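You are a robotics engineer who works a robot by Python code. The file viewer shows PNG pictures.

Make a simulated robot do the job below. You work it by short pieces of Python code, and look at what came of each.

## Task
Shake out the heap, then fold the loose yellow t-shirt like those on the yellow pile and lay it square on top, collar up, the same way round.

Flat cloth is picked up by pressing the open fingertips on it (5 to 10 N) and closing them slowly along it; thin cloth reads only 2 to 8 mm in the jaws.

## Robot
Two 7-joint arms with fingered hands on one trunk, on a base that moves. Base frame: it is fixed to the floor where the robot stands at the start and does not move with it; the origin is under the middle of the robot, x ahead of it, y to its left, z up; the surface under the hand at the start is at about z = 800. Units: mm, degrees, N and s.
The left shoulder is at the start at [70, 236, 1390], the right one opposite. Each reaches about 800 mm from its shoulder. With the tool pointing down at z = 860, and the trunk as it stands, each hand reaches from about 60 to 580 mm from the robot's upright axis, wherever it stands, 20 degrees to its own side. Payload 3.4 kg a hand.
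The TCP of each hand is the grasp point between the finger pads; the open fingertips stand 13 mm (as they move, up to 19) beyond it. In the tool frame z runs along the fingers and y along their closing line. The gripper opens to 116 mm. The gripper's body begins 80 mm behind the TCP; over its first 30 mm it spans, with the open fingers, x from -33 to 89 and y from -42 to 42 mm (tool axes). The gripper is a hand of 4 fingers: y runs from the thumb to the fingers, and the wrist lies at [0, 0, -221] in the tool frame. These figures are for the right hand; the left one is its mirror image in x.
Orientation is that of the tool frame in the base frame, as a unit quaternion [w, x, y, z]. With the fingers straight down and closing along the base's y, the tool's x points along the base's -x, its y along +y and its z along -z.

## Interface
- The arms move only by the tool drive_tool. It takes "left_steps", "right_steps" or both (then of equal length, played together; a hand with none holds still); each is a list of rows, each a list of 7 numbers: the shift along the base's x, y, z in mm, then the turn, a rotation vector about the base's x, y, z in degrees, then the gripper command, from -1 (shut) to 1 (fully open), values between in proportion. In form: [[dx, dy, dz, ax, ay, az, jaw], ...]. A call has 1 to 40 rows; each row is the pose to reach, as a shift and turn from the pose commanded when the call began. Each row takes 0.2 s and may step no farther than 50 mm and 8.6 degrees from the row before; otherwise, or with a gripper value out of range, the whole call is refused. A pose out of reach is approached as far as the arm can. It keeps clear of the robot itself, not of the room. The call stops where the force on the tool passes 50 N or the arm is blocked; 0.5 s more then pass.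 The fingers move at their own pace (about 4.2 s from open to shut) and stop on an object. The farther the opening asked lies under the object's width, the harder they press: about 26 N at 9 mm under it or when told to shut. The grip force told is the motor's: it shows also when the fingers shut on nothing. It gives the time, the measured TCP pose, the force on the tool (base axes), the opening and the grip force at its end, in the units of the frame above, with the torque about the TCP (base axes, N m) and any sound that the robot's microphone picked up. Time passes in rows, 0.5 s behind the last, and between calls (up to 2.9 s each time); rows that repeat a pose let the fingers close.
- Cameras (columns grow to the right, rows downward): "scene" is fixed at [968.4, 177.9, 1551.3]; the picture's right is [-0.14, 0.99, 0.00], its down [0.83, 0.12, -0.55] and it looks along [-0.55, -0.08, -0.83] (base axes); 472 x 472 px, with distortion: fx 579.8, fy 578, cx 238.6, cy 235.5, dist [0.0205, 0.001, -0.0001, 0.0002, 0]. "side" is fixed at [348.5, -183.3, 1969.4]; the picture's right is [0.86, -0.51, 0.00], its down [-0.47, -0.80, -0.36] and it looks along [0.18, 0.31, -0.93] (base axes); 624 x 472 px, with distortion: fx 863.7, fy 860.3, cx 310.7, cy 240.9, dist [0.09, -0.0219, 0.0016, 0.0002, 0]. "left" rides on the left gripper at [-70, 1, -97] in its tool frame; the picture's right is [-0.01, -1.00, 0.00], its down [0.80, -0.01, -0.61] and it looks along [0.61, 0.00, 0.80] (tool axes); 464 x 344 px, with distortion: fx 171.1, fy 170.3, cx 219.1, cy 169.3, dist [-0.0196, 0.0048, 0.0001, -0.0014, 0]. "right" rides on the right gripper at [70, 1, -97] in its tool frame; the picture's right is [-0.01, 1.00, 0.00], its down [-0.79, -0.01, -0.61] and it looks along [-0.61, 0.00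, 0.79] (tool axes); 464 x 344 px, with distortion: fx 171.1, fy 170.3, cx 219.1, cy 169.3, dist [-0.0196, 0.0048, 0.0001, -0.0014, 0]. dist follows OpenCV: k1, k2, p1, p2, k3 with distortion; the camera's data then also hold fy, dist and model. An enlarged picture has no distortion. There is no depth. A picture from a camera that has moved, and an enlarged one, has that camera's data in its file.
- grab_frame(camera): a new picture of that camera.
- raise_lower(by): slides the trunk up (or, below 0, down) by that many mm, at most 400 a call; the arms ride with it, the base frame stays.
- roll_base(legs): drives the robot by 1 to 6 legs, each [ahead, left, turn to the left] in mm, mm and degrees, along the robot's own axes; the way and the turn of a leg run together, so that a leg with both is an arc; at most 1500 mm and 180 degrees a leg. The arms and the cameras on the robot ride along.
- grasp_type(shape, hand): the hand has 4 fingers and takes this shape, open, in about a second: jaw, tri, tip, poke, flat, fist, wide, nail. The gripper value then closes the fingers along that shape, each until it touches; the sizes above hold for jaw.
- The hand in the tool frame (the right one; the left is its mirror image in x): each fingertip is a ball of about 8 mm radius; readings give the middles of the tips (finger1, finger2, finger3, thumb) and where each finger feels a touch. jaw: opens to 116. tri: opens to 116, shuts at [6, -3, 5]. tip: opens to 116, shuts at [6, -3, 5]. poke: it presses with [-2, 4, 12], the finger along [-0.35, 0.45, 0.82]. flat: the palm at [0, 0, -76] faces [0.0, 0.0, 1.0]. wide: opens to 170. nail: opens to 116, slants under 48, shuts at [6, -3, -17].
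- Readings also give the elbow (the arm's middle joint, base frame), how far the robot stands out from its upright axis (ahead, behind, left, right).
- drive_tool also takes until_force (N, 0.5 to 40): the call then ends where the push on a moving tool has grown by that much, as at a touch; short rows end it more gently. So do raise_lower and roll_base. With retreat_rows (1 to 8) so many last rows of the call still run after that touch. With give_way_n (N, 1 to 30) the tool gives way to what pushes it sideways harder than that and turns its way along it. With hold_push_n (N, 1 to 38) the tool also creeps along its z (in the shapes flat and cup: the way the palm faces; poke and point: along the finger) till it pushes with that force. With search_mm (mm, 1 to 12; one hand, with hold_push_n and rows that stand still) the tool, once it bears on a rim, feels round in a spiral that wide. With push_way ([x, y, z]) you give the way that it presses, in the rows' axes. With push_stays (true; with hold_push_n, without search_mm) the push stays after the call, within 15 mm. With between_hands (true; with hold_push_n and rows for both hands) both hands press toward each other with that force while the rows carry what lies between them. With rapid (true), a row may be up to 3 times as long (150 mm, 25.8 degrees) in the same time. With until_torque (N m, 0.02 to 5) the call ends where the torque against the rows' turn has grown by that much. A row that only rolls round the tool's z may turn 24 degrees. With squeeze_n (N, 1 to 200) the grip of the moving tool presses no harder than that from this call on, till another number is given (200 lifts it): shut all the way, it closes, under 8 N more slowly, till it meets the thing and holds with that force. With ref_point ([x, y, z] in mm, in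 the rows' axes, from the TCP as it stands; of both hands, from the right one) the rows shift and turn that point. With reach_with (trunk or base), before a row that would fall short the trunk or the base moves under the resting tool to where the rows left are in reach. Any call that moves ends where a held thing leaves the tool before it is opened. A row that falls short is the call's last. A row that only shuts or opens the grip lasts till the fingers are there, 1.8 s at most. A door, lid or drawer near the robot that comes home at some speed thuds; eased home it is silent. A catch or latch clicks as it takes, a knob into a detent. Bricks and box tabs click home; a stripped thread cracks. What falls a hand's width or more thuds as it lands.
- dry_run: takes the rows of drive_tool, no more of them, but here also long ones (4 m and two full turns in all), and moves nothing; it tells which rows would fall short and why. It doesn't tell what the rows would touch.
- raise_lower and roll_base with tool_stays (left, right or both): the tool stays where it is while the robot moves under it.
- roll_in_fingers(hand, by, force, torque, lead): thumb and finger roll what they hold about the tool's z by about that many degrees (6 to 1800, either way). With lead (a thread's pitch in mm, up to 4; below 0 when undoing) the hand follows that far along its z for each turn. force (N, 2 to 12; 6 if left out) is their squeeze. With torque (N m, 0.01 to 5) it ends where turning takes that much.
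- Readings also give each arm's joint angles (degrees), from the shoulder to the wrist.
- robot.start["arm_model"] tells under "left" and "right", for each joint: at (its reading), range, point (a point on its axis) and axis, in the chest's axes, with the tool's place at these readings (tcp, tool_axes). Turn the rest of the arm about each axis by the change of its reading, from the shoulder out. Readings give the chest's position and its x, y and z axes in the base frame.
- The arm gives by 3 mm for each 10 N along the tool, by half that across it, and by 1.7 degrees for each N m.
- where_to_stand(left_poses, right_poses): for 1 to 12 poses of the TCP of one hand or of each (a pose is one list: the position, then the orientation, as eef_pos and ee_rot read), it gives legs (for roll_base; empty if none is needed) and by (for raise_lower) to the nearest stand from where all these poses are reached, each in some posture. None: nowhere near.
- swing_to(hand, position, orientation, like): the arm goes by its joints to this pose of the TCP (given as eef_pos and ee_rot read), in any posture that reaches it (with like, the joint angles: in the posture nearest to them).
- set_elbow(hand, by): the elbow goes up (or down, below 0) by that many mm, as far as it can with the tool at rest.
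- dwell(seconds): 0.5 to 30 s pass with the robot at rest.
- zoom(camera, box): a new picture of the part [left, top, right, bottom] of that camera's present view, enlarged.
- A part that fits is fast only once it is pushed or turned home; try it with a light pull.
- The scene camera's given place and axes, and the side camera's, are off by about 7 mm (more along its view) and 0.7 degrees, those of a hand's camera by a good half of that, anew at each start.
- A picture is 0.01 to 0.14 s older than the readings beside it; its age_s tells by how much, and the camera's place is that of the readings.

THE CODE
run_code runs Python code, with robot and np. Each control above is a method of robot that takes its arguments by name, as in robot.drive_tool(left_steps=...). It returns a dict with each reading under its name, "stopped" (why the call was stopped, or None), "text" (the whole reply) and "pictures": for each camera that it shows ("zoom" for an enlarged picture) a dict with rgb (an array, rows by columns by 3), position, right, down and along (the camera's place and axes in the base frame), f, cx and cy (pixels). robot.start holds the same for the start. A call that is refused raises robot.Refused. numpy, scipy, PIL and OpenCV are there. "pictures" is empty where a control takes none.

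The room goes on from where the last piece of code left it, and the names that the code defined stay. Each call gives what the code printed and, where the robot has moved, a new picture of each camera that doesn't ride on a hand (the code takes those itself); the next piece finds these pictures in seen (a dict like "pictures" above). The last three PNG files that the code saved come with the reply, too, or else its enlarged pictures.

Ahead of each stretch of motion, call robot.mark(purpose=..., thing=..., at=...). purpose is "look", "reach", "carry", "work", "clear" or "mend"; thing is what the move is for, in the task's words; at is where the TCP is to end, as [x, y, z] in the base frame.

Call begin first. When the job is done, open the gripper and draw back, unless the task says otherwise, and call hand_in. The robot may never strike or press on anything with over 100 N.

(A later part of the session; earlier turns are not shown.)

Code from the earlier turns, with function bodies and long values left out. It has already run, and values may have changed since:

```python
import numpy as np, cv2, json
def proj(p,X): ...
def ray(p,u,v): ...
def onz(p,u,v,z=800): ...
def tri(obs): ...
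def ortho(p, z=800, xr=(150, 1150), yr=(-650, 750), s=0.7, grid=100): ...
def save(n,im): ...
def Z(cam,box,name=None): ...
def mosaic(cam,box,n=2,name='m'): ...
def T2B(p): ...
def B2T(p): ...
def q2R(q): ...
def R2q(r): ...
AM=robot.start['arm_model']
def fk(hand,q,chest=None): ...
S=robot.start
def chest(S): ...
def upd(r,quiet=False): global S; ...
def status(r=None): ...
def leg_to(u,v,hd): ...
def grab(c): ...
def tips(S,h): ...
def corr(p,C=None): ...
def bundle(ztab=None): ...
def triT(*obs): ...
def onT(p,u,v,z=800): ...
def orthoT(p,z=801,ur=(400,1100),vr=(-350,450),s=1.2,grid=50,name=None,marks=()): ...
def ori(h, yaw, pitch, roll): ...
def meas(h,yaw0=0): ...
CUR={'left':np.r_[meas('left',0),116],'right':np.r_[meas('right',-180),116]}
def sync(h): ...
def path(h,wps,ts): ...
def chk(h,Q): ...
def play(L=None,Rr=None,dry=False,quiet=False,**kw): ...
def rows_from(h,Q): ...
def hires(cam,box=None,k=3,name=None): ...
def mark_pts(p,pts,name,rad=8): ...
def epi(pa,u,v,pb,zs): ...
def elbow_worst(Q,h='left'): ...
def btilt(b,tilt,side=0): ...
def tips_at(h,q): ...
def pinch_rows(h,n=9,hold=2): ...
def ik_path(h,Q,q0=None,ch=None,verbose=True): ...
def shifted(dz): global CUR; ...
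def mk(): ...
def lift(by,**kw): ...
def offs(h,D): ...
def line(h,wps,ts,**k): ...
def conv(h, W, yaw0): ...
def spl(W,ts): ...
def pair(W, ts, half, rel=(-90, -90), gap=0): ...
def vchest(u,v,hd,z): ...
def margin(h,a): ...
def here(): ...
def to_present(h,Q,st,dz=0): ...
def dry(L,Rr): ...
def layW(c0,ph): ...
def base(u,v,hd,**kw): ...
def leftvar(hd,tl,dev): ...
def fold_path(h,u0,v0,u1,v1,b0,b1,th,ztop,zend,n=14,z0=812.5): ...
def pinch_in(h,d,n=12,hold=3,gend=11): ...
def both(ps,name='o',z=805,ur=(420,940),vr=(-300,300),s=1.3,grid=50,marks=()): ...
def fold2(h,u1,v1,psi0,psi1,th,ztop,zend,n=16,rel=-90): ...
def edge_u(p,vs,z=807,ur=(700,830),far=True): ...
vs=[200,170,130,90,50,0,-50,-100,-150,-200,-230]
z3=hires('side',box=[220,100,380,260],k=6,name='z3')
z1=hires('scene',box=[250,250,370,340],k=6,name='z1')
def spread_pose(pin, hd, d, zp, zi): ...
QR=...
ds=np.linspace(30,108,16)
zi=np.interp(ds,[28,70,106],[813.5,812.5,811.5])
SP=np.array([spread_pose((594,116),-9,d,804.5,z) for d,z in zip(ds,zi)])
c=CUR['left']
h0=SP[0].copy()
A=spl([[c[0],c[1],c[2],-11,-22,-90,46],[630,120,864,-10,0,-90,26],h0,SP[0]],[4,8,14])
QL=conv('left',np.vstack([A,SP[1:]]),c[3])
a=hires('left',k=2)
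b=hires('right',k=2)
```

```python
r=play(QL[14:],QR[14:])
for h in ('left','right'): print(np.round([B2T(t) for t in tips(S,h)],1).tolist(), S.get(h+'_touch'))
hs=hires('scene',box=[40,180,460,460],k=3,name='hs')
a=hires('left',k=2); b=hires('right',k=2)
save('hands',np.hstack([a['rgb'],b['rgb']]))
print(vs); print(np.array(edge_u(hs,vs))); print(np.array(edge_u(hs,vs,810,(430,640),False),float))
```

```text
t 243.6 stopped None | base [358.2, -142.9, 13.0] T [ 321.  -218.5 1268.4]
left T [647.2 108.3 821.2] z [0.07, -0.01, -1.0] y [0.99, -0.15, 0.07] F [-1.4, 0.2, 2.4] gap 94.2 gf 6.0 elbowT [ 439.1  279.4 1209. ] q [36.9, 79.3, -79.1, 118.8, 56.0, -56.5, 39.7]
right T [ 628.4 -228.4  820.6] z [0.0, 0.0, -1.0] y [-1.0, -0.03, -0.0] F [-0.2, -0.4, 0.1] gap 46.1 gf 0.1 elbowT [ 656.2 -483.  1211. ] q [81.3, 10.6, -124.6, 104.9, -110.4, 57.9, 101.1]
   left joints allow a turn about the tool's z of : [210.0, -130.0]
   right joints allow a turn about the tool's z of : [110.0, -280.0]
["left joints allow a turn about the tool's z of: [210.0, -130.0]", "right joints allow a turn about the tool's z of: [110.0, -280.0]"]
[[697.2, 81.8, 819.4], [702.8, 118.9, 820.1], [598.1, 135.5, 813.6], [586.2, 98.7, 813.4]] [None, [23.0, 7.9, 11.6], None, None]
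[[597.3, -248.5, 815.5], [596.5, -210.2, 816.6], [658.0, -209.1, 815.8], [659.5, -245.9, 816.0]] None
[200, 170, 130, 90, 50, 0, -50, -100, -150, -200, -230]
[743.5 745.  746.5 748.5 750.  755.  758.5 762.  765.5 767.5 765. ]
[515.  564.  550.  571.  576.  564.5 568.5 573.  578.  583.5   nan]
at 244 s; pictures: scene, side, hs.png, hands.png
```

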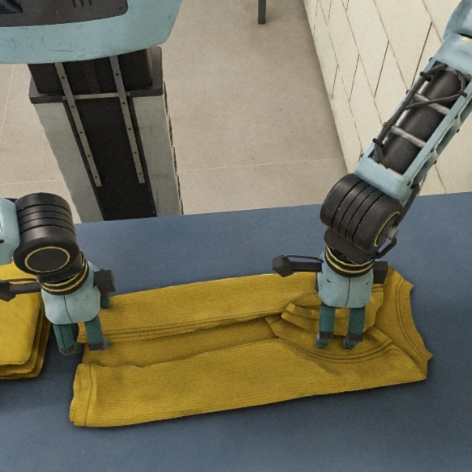

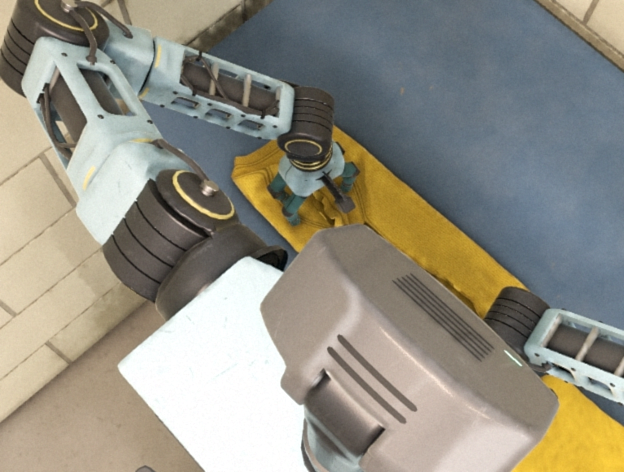

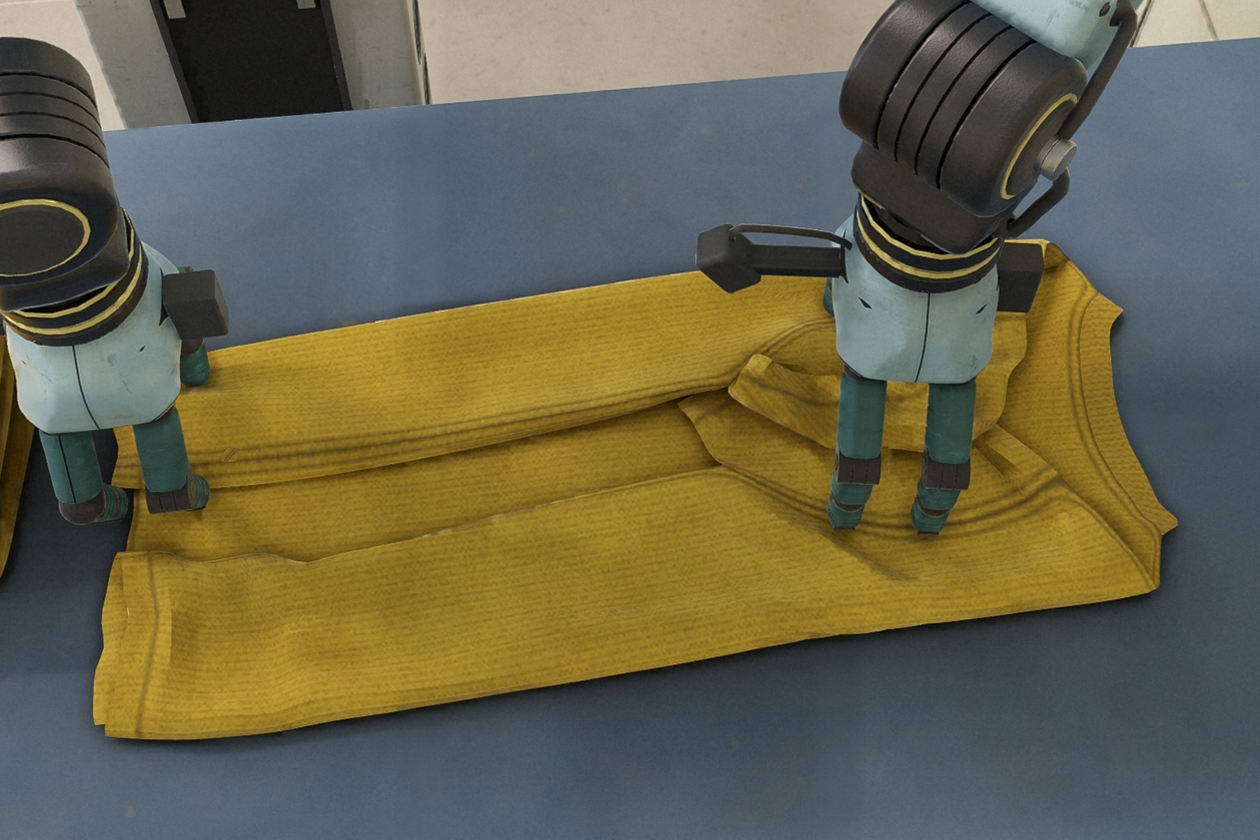

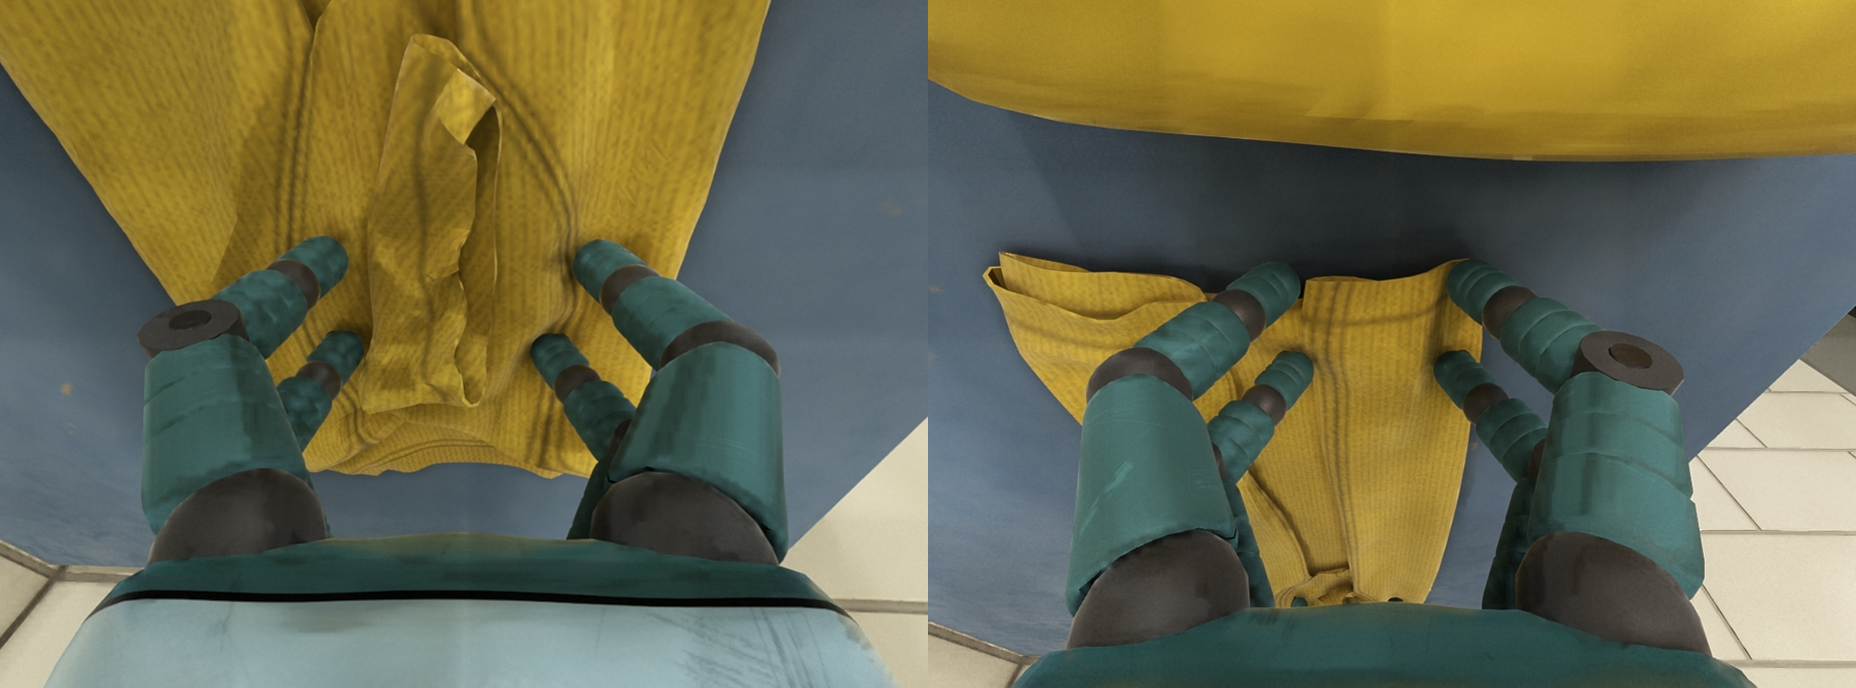

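```python
print({k:S[k] for k in S if 'stands' in k or 'chest' in k})
c,A=chest(S); print('shoulders',[B2T(c+A@np.array(AM[h]['point'][1])).round() for h in ('left','right')])
def two(W,half=62):
    # W rows: centre u,v,z, strip skew(deg; 0 = strip along v), tilt (+ = fingers toward -v), gap, [half], [splay]
    out=[[],[]]
    for w in W:
        hw=w[6] if len(w)>6 else half; a=np.radians(w[3]); e=np.array([np.cos(a),np.sin(a)])
        out[0].append([w[0]-hw*e[0],w[1]-hw*e[1],w[2],w[3]-90,w[4],-90,w[5]])
        out[1].append([w[0]+hw*e[0],w[1]+hw*e[1],w[2],w[3]-90,w[4],90,w[5]])
    return conv('left',out[0],-180),conv('right',out[1],0)
W=[[676,-218,900,4,0,52],[676,-218,813,4,0,52],[675,-190,900,4,0,0],[668,-100,1000,4,5,0],[662,0,1030,4,10,0],[656,110,960,4,20,0],[650,190,850,4,25,0],[650,220,900,4,10,40],[662,10,900,4,0,40],[662,10,815,4,0,40],[662,60,1080,4,0,0]]
L,Rr=two(W); print(L[:2],Rr[:2])
for st,dz in [((330,-110,35),0),((330,-110,35),-50),((350,-90,35),-50),((350,-60,45),-50),((360,-80,25),-50)]:
    print(st,dz,dry(to_present('left',L,st,dz),to_present('right',Rr,st,dz)))
```

```text
{'stands out': [400.0, 260.0, 570.0, 320.0], 'chest position': [361.9, -140.7, 1268.4], 'chest axes': [[0.974, 0.2266, -0.0018], [-0.2266, 0.974, -0.0012], [0.0015, 0.0015, 1.0]]}
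shoulders [array([ 387.,   17., 1268.]), array([ 388., -455., 1269.])]
[[ 614.2 -222.3  900.  -176.    -0.    -0.    52. ]
 [ 614.2 -222.3  813.  -176.    -0.    -0.    52. ]] [[ 737.8 -213.7  900.     4.    -0.    -0.    52. ]
 [ 737.8 -213.7  813.     4.    -0.    -0.    52. ]]
(330, -110, 35) 0 left hand would fall short: row 1, 2, 3, 4 (row 1: the arm would meet the robot's body; short by 91.0 mm and 17.0 degrees; the last pose is in reach with the trunk moved by -100.0 mm; with reach_with the robot looks for a place from which the rows are in reach) | right hand would fall short: row 7, 8 (row 7: joint 2 at its end (1 is at the shoulder); short by 46.0 mm and 2.0 degrees; another posture of the arm reaches the last pose; with reach_with the robot looks for a place from which the rows are in reach)
(330, -110, 35) -50 left hand would fall short: row 1, 2, 3, 4, 5 (row 1: the arm would meet the robot's body; short by 91.0 mm and 17.0 degrees; the last pose is in reach with the trunk moved by -50.0 mm; with reach_with the robot looks for a place from which the rows are in reach) | right hand would fall short: row 7, 8 (row 7: joint 2 at its end (1 is at the shoulder); short by 31.0 mm and 1.0 degrees; another posture of the arm reaches the last pose; with reach_with the robot looks for a place from which the rows are in reach)
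(350, -90, 35) -50 left hand would fall short: row 1, 2, 3, 4, 5, 6 (row 1: the arm would meet the robot's body; short by 107.0 mm and 19.0 degrees; another posture of the arm reaches the last pose; with reach_with the robot looks for a place from which the rows are in reach) | right hand would fall short: row 1, 3, 4, 7 (row 1: joint 4 at its end (1 is at the shoulder); short by 87.0 mm and 14.0 degrees; another posture of the arm reaches the last pose; with reach_with the robot looks for a place from which the rows are in reach)
(350, -60, 45) -50 left hand would fall short: row 1, 2, 3, 4, 5, 6 (row 1: the arm would meet the robot's body; short by 271.0 mm and 48.0 degrees; the last pose is in reach with the trunk moved by -50.0 mm; with reach_with the robot looks for a place from which the rows are in reach) | right hand would fall short: row 1, 2, 3, 4, 5 (row 1: joint 4 at its end (1 is at the shoulder); short by 207.0 mm and 23.0 degrees; another posture of the arm reaches the last pose; with reach_with the robot looks for a place from which the rows are in reach)
(360, -80, 25) -50 left hand would fall short: row 1, 2, 3, 4, 5, 6 (row 1: the arm would meet the robot's body; short by 73.0 mm and 13.0 degrees; another posture of the arm reaches the last pose; with reach_with the robot looks for a place from which the rows are in reach) | right hand would fall short: row 7, 8 (row 7: the arm would meet the robot's body; short by 53.0 mm and 2.0 degrees; another posture of the arm reaches the last pose; with reach_with the robot looks for a place from which the rows are in reach)
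at 244 s; pictures: scene, side
```

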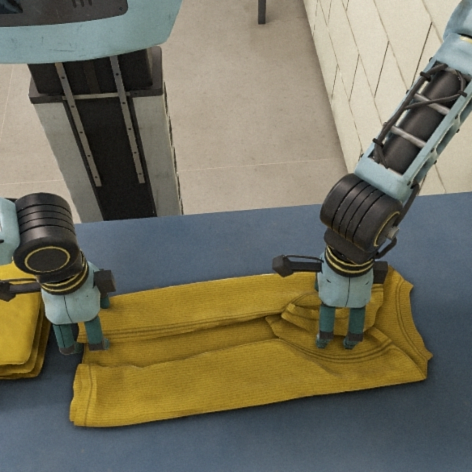

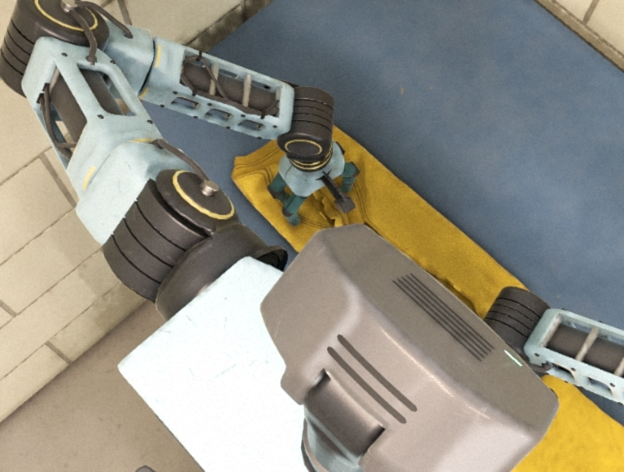

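```python
import re
def short(t):
    t=re.sub(r'; with reach_with[^)]*','',t); return t
def scan(u0,hd,dz,uc=672,z=813,tilt=0,half=62,lat=np.arange(0,260,20)):
    # virtual stance (u0,0,hd); lateral offsets counted from the robot's centre line
    vc=(uc-u0)*np.tan(np.radians(hd)); res=[]
    for sg in (1,-1):
        W=[[uc,vc,900,4,0,0,110],[uc,vc,z,4,tilt,0,half]]+[[uc,vc+sg*l,z,4,tilt,0,half] for l in lat[1:]]
        L,Rr=two(W); t=short(dry(to_present('left',L,(u0,0,hd),dz),to_present('right',Rr,(u0,0,hd),dz)))
        m=re.findall(r'(\w+) hand would fall short: row (\d+)[^(]*\(row \d+: ([^;]*)',t)
        res.append([(a[0],sg*int(lat[max(0,int(b)-2)]),c[:22]) for a,b,c in m])
    print(u0,hd,dz,'z',z,'vc %.0f'%vc,res)
for u0,hd,dz in [(317,0,0),(317,0,-50),(280,0,-50),(350,0,-50),(317,15,-50),(317,30,-50),(280,15,-50),(280,30,-50),(317,0,-100),(317,30,-100)]:
    scan(u0,hd,dz)
```

```text
317 0 0 z 813 vc 0 [[('r', 140, 'the arm would meet the')], [('l', -180, 'the arm would meet the')]]
317 0 -50 z 813 vc 0 [[('r', 160, 'the arm would meet the')], [('l', -180, 'the arm would meet the')]]
280 0 -50 z 813 vc 0 [[('r', 140, 'joint 2 at its end (1 ')], [('l', -180, 'the arm would meet the')]]
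350 0 -50 z 813 vc 0 [[('r', 180, 'the arm would meet the')], [('l', -180, 'the arm would meet the')]]
317 15 -50 z 813 vc 95 [[('r', 160, 'the arm would meet the')], [('l', -200, 'the arm would meet the')]]
317 30 -50 z 813 vc 205 [[('r', 120, 'the arm would meet the')], [('l', -240, 'the arm would meet the')]]
280 15 -50 z 813 vc 105 [[('r', 120, 'the arm would meet the')], [('l', -200, 'the arm would meet the')]]
280 30 -50 z 813 vc 226 [[('r', 80, 'joint 2 at its end (1 ')], []]
317 0 -100 z 813 vc 0 [[('r', 180, 'the arm would meet the')], [('l', -200, 'the arm would meet the')]]
317 30 -100 z 813 vc 205 [[('r', 140, 'joint 2 at its end (1 ')], []]
at 244 s; pictures: scene, side
```

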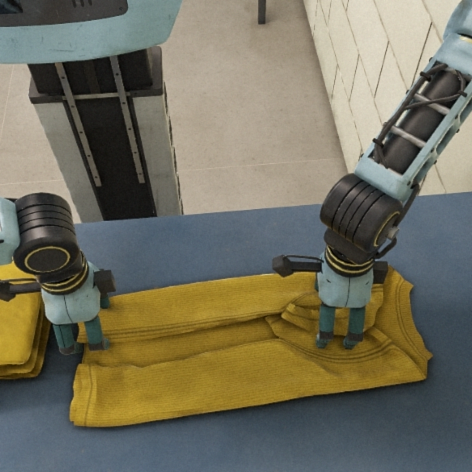

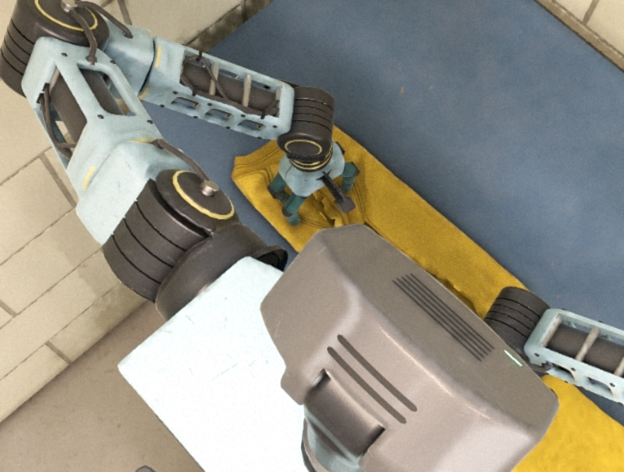

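```python
def arcW(tilt_mid=0,tilt_end=0,ztop=1000):
    W=[[676,-180,900,4,0,52,100],[677,-214,860,4,0,52,62],[677,-214,813,4,0,52,62]]
    for s in np.linspace(0,1,9):
        a=np.pi*s; v=-7-188*np.cos(a); z=815+20*s+(ztop-825)*np.sin(a)
        W.append([663-v*0.07,v,z,4,tilt_mid*np.sin(a)+tilt_end*s,0,62])
    W+=[[650,200,880,4,0,40,62],[662,15,880,4,0,40,62],[662,15,815,4,0,40,62]]
    return W
W=arcW(); L,Rr=two(W)
for st,dz in [((317,-150,30),-100),((340,-130,30),-100),((317,-100,22),-100),((340,-85,20),-100),((300,-130,25),-130),((340,-130,30),-140),((317,-190,38),-120),((340,-30,10),-120)]:
    print(st,dz,short(dry(to_present('left',L,st,dz),to_present('right',Rr,st,dz))))
```

```text
(317, -150, 30) -100 left hand would fall short: row 1, 2, 3, 4 (row 1: the arm would meet the robot's body; short by 32.0 mm and 6.0 degrees; the last pose is in reach with the trunk moved by -250.0 mm)
(340, -130, 30) -100 left hand would fall short: row 1, 2, 3, 4, 5, 6, 7 (row 1: the arm would meet the robot's body; short by 41.0 mm and 8.0 degrees; the last pose is in reach with the trunk moved by -250.0 mm)
(317, -100, 22) -100 left hand would fall short: row 1, 2, 3, 4, 5 (row 1: the arm would meet the robot's body; short by 36.0 mm and 6.0 degrees; the last pose is in reach with the trunk moved by -250.0 mm)
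(340, -85, 20) -100 left hand would fall short: row 1, 2, 3, 4, 5 (row 1: the arm would meet the robot's body; short by 42.0 mm and 7.0 degrees; the last pose is in reach with the trunk moved by -200.0 mm)
(300, -130, 25) -130 left hand would fall short: row 2, 3, 4 (row 2: the arm would meet the robot's body; short by 29.0 mm and 0.0 degrees; the last pose is in reach with the trunk moved by -200.0 mm)
(340, -130, 30) -140 left hand would fall short: row 1, 2, 3, 4, 5, 6, 7, 8, 9, 10, 11 (row 1: the arm would meet the robot's body; short by 136.0 mm and 26.0 degrees; the last pose is in reach with the trunk moved by -200.0 mm)
(317, -190, 38) -120 left hand would fall short: row 1, 2, 3, 4 (row 1: the arm would meet the robot's body; short by 52.0 mm and 11.0 degrees; the last pose is in reach with the trunk moved by -200.0 mm)
(340, -30, 10) -120 left hand would fall short: row 1, 2, 3, 4, 5, 11, 12, 13 (row 1: the arm would meet the robot's body; short by 76.0 mm and 11.0 degrees; the last pose is in reach with the trunk moved by -200.0 mm)
at 244 s; pictures: scene, side
```

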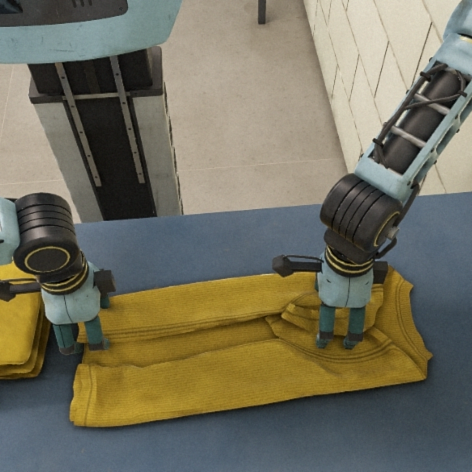

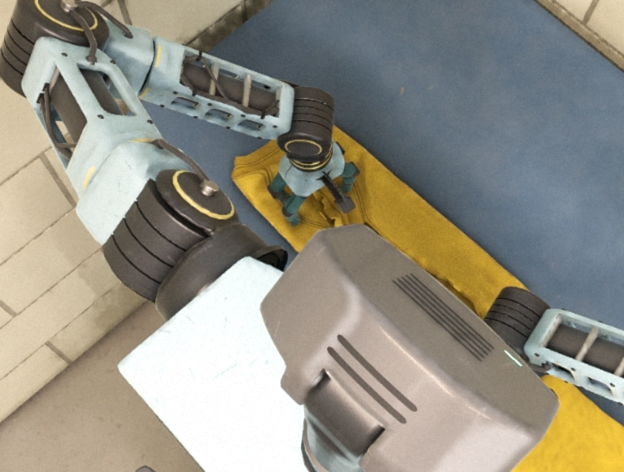

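```python
W=[[676,-120,900,4,0,52,90]]+arcW()[1:]; L,Rr=two(W)
for st,dz in [((317,-190,30),-100),((317,-210,30),-100),((300,-165,25),-130),((300,-185,25),-130),((317,-140,22),-100),((317,-160,22),-100),((317,-160,22),-140),((300,-215,30),-130),((300,-120,15),-130),((320,-110,15),-130)]:
    print(st,dz,short(dry(to_present('left',L,st,dz),to_present('right',Rr,st,dz))))
```

```text
(317, -190, 30) -100 right hand would fall short: row 12, 13 (row 12: joint 2 at its end (1 is at the shoulder); short by 56.0 mm and 0.0 degrees; another posture of the arm reaches the last pose)
(317, -210, 30) -100 right hand would fall short: row 11, 12, 13, 14 (row 11: joint 2 at its end (1 is at the shoulder); short by 30.0 mm and 0.0 degrees; another posture of the arm reaches the last pose)
(300, -165, 25) -130 right hand would fall short: row 11, 12, 13 (row 11: joint 2 at its end (1 is at the shoulder); short by 6.0 mm and 0.0 degrees; another posture of the arm reaches the last pose)
(300, -185, 25) -130 right hand would fall short: row 11, 12, 13, 14 (row 11: joint 2 at its end (1 is at the shoulder); short by 35.0 mm and 0.0 degrees; another posture of the arm reaches the last pose)
(317, -140, 22) -100 right hand would fall short: row 12, 13 (row 12: joint 2 at its end (1 is at the shoulder); short by 40.0 mm and 0.0 degrees; another posture of the arm reaches the last pose)
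(317, -160, 22) -100 right hand would fall short: row 11, 12, 13, 14 (row 11: joint 2 at its end (1 is at the shoulder); short by 19.0 mm and 0.0 degrees; another posture of the arm reaches the last pose)
(317, -160, 22) -140 right hand would fall short: row 11, 12, 13 (row 11: joint 2 at its end (1 is at the shoulder); short by 19.0 mm and 0.0 degrees; another posture of the arm reaches the last pose)
(300, -215, 30) -130 right hand would fall short: row 11, 12, 13, 14 (row 11: joint 2 at its end (1 is at the shoulder); short by 44.0 mm and 0.0 degrees; another posture of the arm reaches the last pose)
(300, -120, 15) -130 right hand would fall short: row 11, 12, 13, 14 (row 11: joint 2 at its end (1 is at the shoulder); short by 23.0 mm and 0.0 degrees; another posture of the arm reaches the last pose)
(320, -110, 15) -130 right hand would fall short: row 12, 13 (row 12: joint 2 at its end (1 is at the shoulder); short by 59.0 mm and 0.0 degrees; another posture of the arm reaches the last pose)
at 244 s; pictures: scene, side
```

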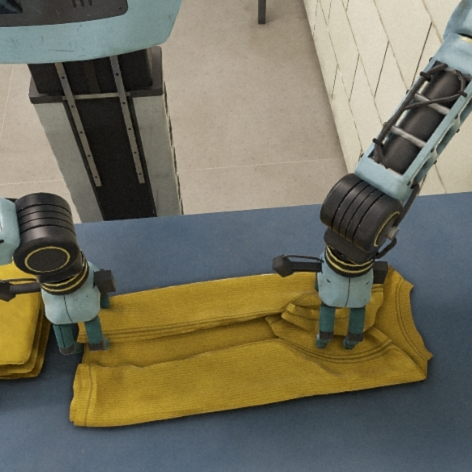

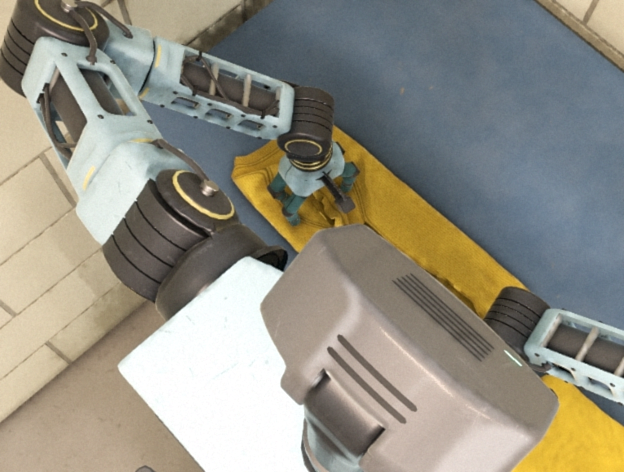

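```python
print('pile edge',[onT(b,*p,z).round().tolist() for p,z in [((200,135),812),((450,153),812),((700,161),812),((700,161),830),((700,161),848)]])
print('hem',[onT(b,*p,z).round().tolist() for p,z in [((378,280),806),((470,278),806),((540,260),806),((73,253),808),((57,275),812),((200,275),806),((275,292),806)]])
c=CUR['left']; print(c,CUR['right'])
QL=path('left',[[646,108,850,c[3],3,0,90],[632,20,885,-125,0,0,70],[612,-140,885,-165,0,0,52],[613,-220,858,-176,0,0,50]],[4,10,18,25])
c=CUR['right']
QR=path('right',[[630,-227,850,c[3],0,0,46],[690,-220,880,-55,0,0,48],[738,-216,872,-5,0,0,50],[738,-216,858,4,0,0,50]],[4,10,18,25])
print(chk('left',QL),chk('right',QR)); print(short(dry(QL,QR))); print(elbow_worst(QL)); oL=ik_path('left',QL); oR=ik_path('right',QR)
W=[[675,-221,813,4,0,50],[675,-200,813,4,0,0],[678,-240,900,4,0,0],[679,-250,1000,4,0,0]]
L,Rr=two(W); print(short(dry(np.vstack([QL[[9,17,24]],L]),np.vstack([QR[[9,17,24]],Rr]))))
W=[[669,-100,990,4,0,0],[665,-40,950,4,5,0],[662,10,880,4,10,0],[661,25,835,4,15,0],[661,50,850,4,15,40],[674,-140,880,4,0,40],[674,-140,815,4,0,40],[670,-100,1060,4,0,0]]
L2,R2=two(W); st=(317,-70,0)
print(short(dry(np.vstack([QL[[9,17,24]],L,to_present('left',L2,st)]),np.vstack([QR[[9,17,24]],Rr,to_present('right',R2,st)]))))
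```

```text
pile edge [[695.0, -284.0, 812.0], [629.0, -281.0, 812.0], [561.0, -280.0, 812.0], [573.0, -283.0, 830.0], [586.0, -286.0, 848.0]]
hem [[653.0, -239.0, 806.0], [620.0, -240.0, 806.0], [596.0, -248.0, 806.0], [753.0, -248.0, 808.0], [759.0, -241.0, 812.0], [716.0, -239.0, 806.0], [691.0, -233.0, 806.0]]
[646.9 107.6 822.9 -99.    3.7  -0.6  92. ] [ 627.  -228.   822.8  -88.    -0.    -0.    46. ]
(np.float64(22.4), np.float64(5.8)) (np.float64(14.2), np.float64(7.6))
every row is in reach
worst elbow v 284, max reach 378, min 291, wrist v 110
left end q [ 50.   20.  -90.  110.2  50.  -90.2   4. ] elbow [ 591.2   83.5 1096.9] max elbow v 283 min elbow z 1097 err 0.4
right end q [  85.8    7.6 -119.8   85.   -91.8   59.4  -14.9] elbow [ 660.2 -466.6 1234.6] max elbow v -467 min elbow z 1214 err 0.4
every row is in reach
right hand would fall short: row 11, 12 (row 11: the arm would meet the robot's body; short by 12.0 mm and 1.0 degrees; another posture of the arm reaches the last pose)
at 244 s; pictures: scene, side
```

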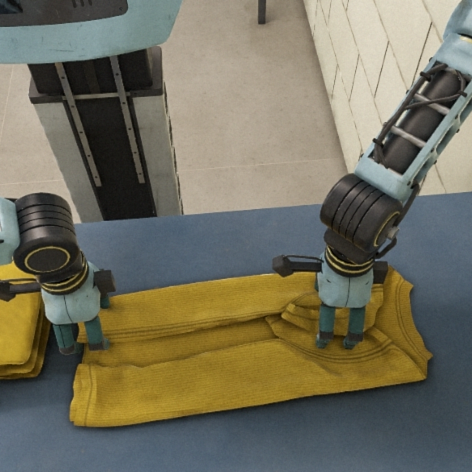

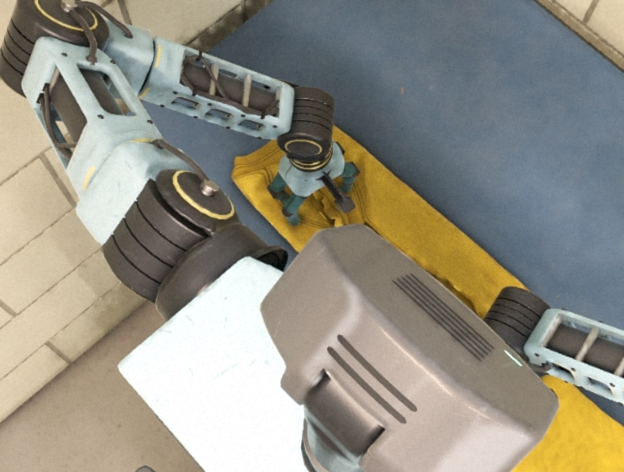

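```python
robot.mark(purpose='reach',thing='yellow t-shirt, hem',at=T2B([613,-218,814]).tolist())
r=play(QL,QR)
hs=hires('scene',box=[40,180,460,460],k=3,name='hs')
a=hires('left',k=2); b=hires('right',k=2)
save('hands',np.hstack([a['rgb'],b['rgb']]))
print(vs); print(np.array(edge_u(hs,vs),float)); print(np.array(edge_u(hs,vs,810,(430,640),False),float))
orthoT(hs,808,(500,820),(-290,270),2.0,50,name='o');
```

```text
t 250.2 stopped None | base [358.3, -142.9, 13.0] T [ 322.2 -219.8 1268.9]
left T [ 613.7 -219.8  856.4] z [0.0, -0.0, -1.0] y [0.07, -1.0, 0.0] F [-0.1, 0.7, 0.0] gap 51.5 gf 0.2 elbowT [ 596.1   84.1 1103. ] q [51.6, 20.2, -92.1, 110.9, 50.5, -88.8, 5.8]
right T [ 739.8 -216.5  855.3] z [-0.0, -0.0, -1.0] y [0.07, -1.0, 0.0] F [0.6, -0.2, -0.2] gap 49.6 gf 0.1 elbowT [ 661.8 -466.8 1233. ] q [85.6, 7.6, -119.8, 85.2, -92.4, 59.6, -14.3]
   left joints allow a turn about the tool's z of : [190.0, -220.0]
   right joints allow a turn about the tool's z of : [190.0, -150.0]
["left joints allow a turn about the tool's z of: [190.0, -220.0]", "right joints allow a turn about the tool's z of: [190.0, -150.0]"]
[200, 170, 130, 90, 50, 0, -50, -100, -150, -200, -230]
[746.  748.  750.  752.  753.  758.  761.  763.5 766.5 768.  765. ]
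[565.  564.5 566.  565.  565.  437.5 571.  573.5 576.5 583.5 584.5]
at 250 s; pictures: scene, side, hs.png, hands.png, o.png
```

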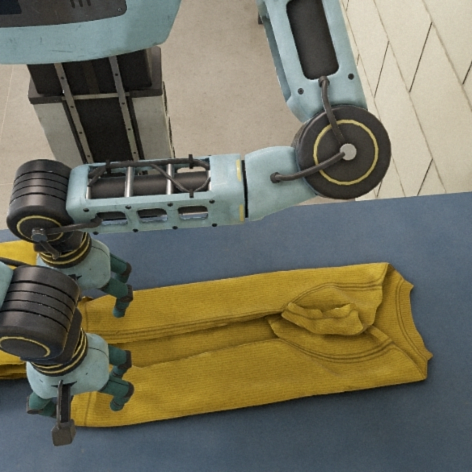

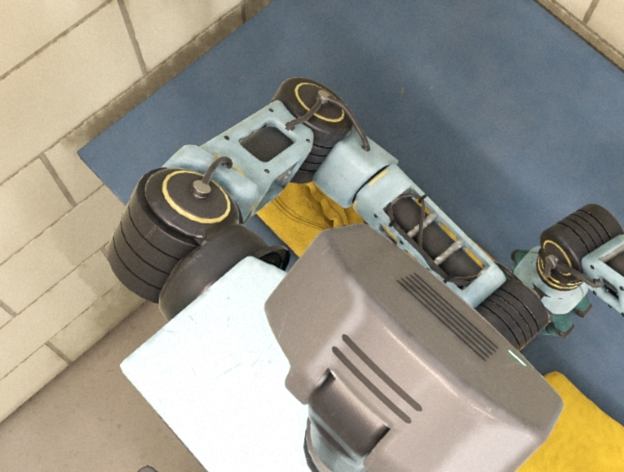

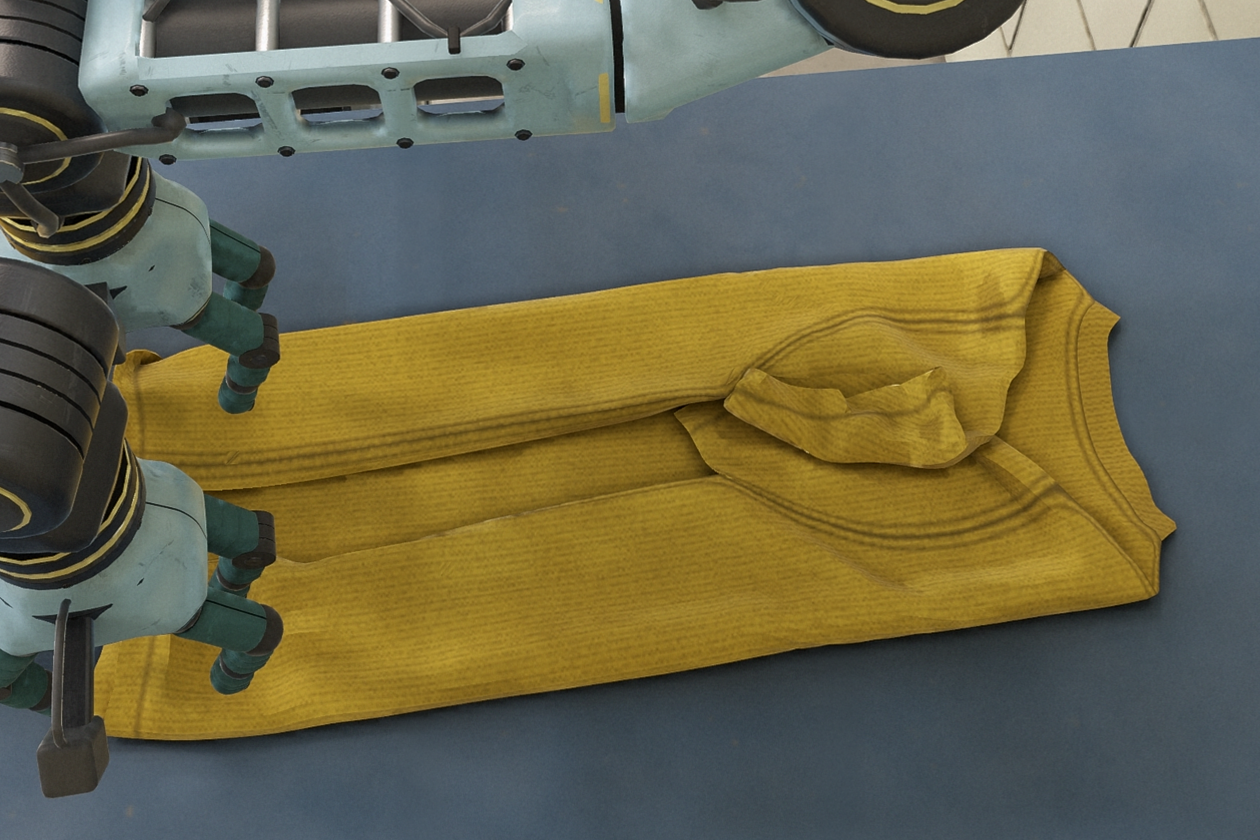

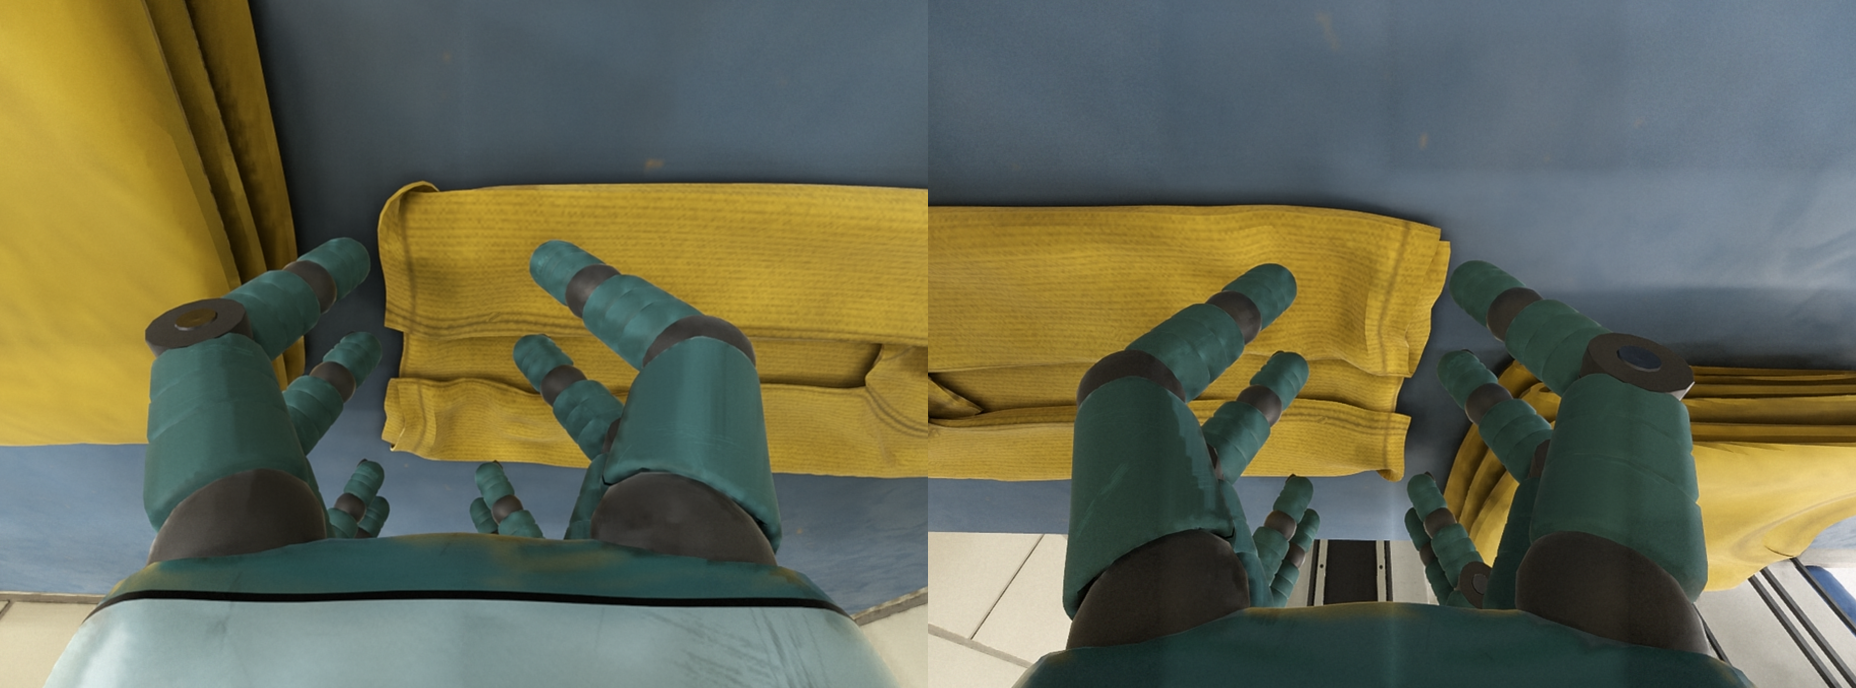

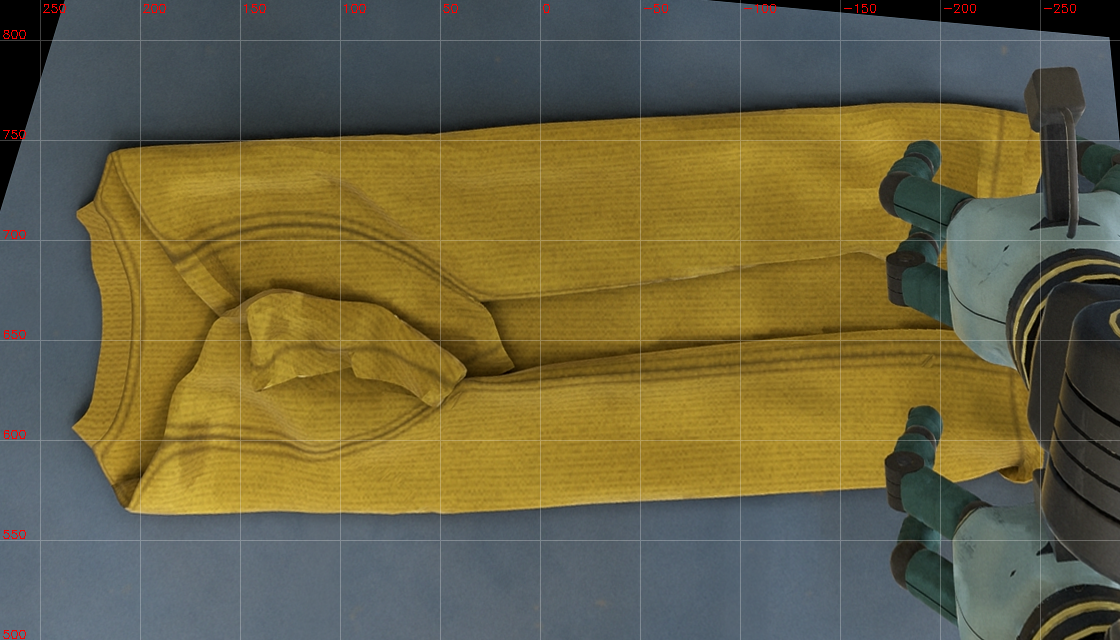

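```python
ppL=np.array([616,-219,815,-176,0,0,50.]); ppR=np.array([736,-218,815,2,0,0,50.])
mark_pts(a,[list(t[:2])+[803] for t in tips_at('left',ppL)],'ma'); mark_pts(b,[list(t[:2])+[803] for t in tips_at('right',ppR)],'mb')
print(np.round(tips_at('left',ppL)),np.round(tips_at('right',ppR)))
print('near',[onT(a,*p,806).round().tolist() for p in [(380,215),(384,280),(387,326),(403,360),(430,184)]], triT((a,387,326),(b,484,415)), triT((a,389,380),(b,484,376)))
print('far',[onT(b,*p,805).round().tolist() for p in [(522,242),(515,290),(503,325),(484,376),(512,228)]])
print('pile',[onT(a,*p,z).round().tolist() for p,z in [((285,170),808),((298,260),808),((230,195),828),((190,190),848)]])
print('collar tips',onT(hs,1120,317,801),onT(hs,1176,531,801),'corners',onT(hs,1045,249,816),onT(hs,1158,596,808))
```

```text
[[ 637. -251.  811.]
 [ 599. -253.  811.]
 [ 595. -187.  811.]
 [ 633. -185.  811.]] [[ 756. -250.  811.]
 [ 718. -252.  811.]
 [ 716. -186.  811.]
 [ 754. -184.  811.]]
near [[597.0, -251.0, 806.0], [628.0, -250.0, 806.0], [654.0, -249.0, 806.0], [677.0, -240.0, 806.0], [583.0, -231.0, 806.0]] (array([ 648. , -247. ,  814.6]), array([0.5, 0.5])) (array([ 682.2, -244. ,  816.9]), array([2.5, 2.5]))
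far [[753.0, -250.0, 805.0], [729.0, -251.0, 805.0], [708.0, -249.0, 805.0], [671.0, -244.0, 805.0], [759.0, -244.0, 805.0]]
pile [[582.0, -287.0, 808.0], [620.0, -288.0, 808.0], [587.0, -299.0, 828.0], [580.0, -299.0, 848.0]]
collar tips [602.9 236.9 801. ] [713.5 234.  801. ] corners [569.9 204.4 816. ] [744.9 215.3 808. ]
at 250 s; pictures: ma.png, mb.png
```

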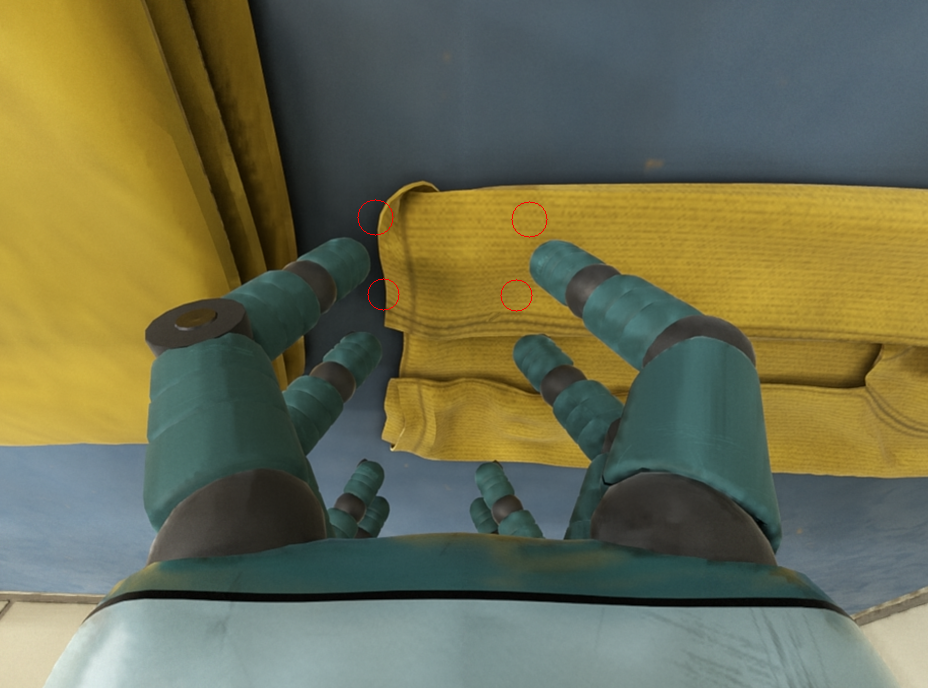

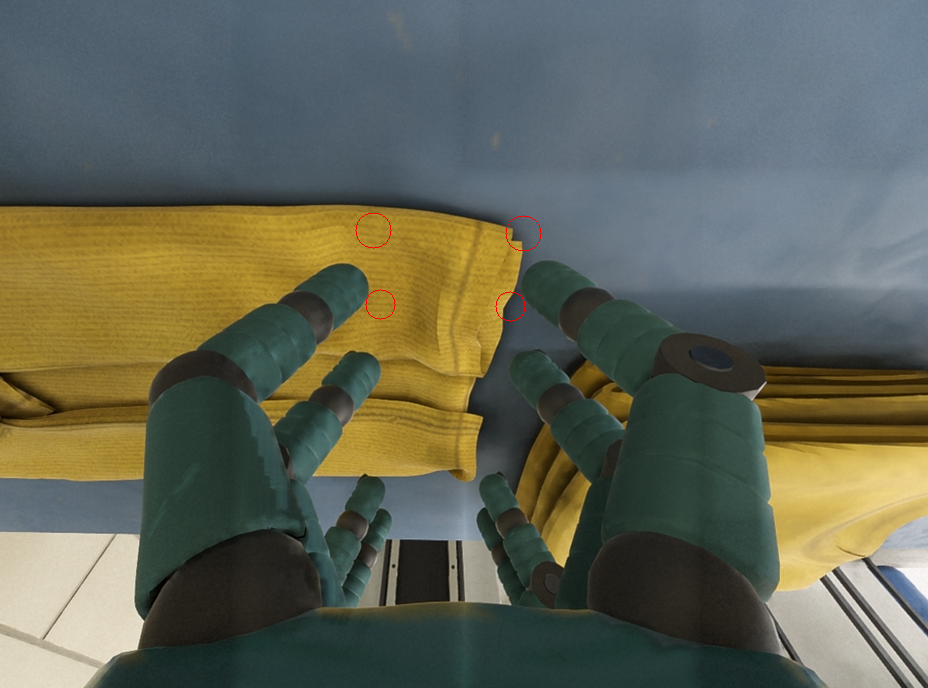

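```python
QL=path('left',[[614,-222.5,835,-177,0,0,54],[614,-222.5,816,-177,0,0,54]],[4,10])
QR=path('right',[[737.5,-222,835,2,0,0,54],[737.5,-222,816,2,0,0,54]],[4,10])
print(short(dry(QL,QR)))
r=play(QL,QR)
for h in ('left','right'): print(np.round([B2T(t) for t in tips(S,h)],1).tolist(), S.get(h+'_touch'))
a=hires('left',k=2); b=hires('right',k=2)
save('hands',np.hstack([a['rgb'],b['rgb']]))
```

```text
every row is in reach
t 252.8 stopped None | base [358.3, -142.9, 13.0] T [ 321.  -220.3 1268.8]
left T [ 614.4 -222.3  816.4] z [0.0, 0.01, -1.0] y [0.06, -1.0, -0.01] F [0.9, -0.4, 7.9] gap 53.9 gf 0.0 elbowT [ 592.2   75.7 1094. ] q [50.0, 18.4, -95.7, 104.2, 48.1, -83.3, 3.5]
right T [ 738.6 -222.3  815.9] z [-0.0, 0.01, -1.0] y [0.03, -1.0, -0.01] F [1.2, -1.0, 6.9] gap 53.2 gf 0.1 elbowT [ 657.5 -463.8 1209. ] q [80.5, 6.9, -121.8, 80.5, -94.8, 55.6, -14.0]
   left joints allow a turn about the tool's z of : [190.0, -220.0]
   right joints allow a turn about the tool's z of : [190.0, -150.0]
["left joints allow a turn about the tool's z of: [190.0, -220.0]", "right joints allow a turn about the tool's z of: [190.0, -150.0]"]
[[596.9, -257.9, 811.5], [635.1, -257.1, 812.7], [631.8, -185.9, 811.1], [593.6, -187.9, 812.5]] [None, [23.0, 7.9, 11.6], None, None]
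[[759.5, -256.7, 810.7], [720.8, -256.6, 811.1], [718.0, -187.8, 811.7], [754.8, -186.7, 811.7]] None
at 253 s; pictures: scene, side, hands.png
```

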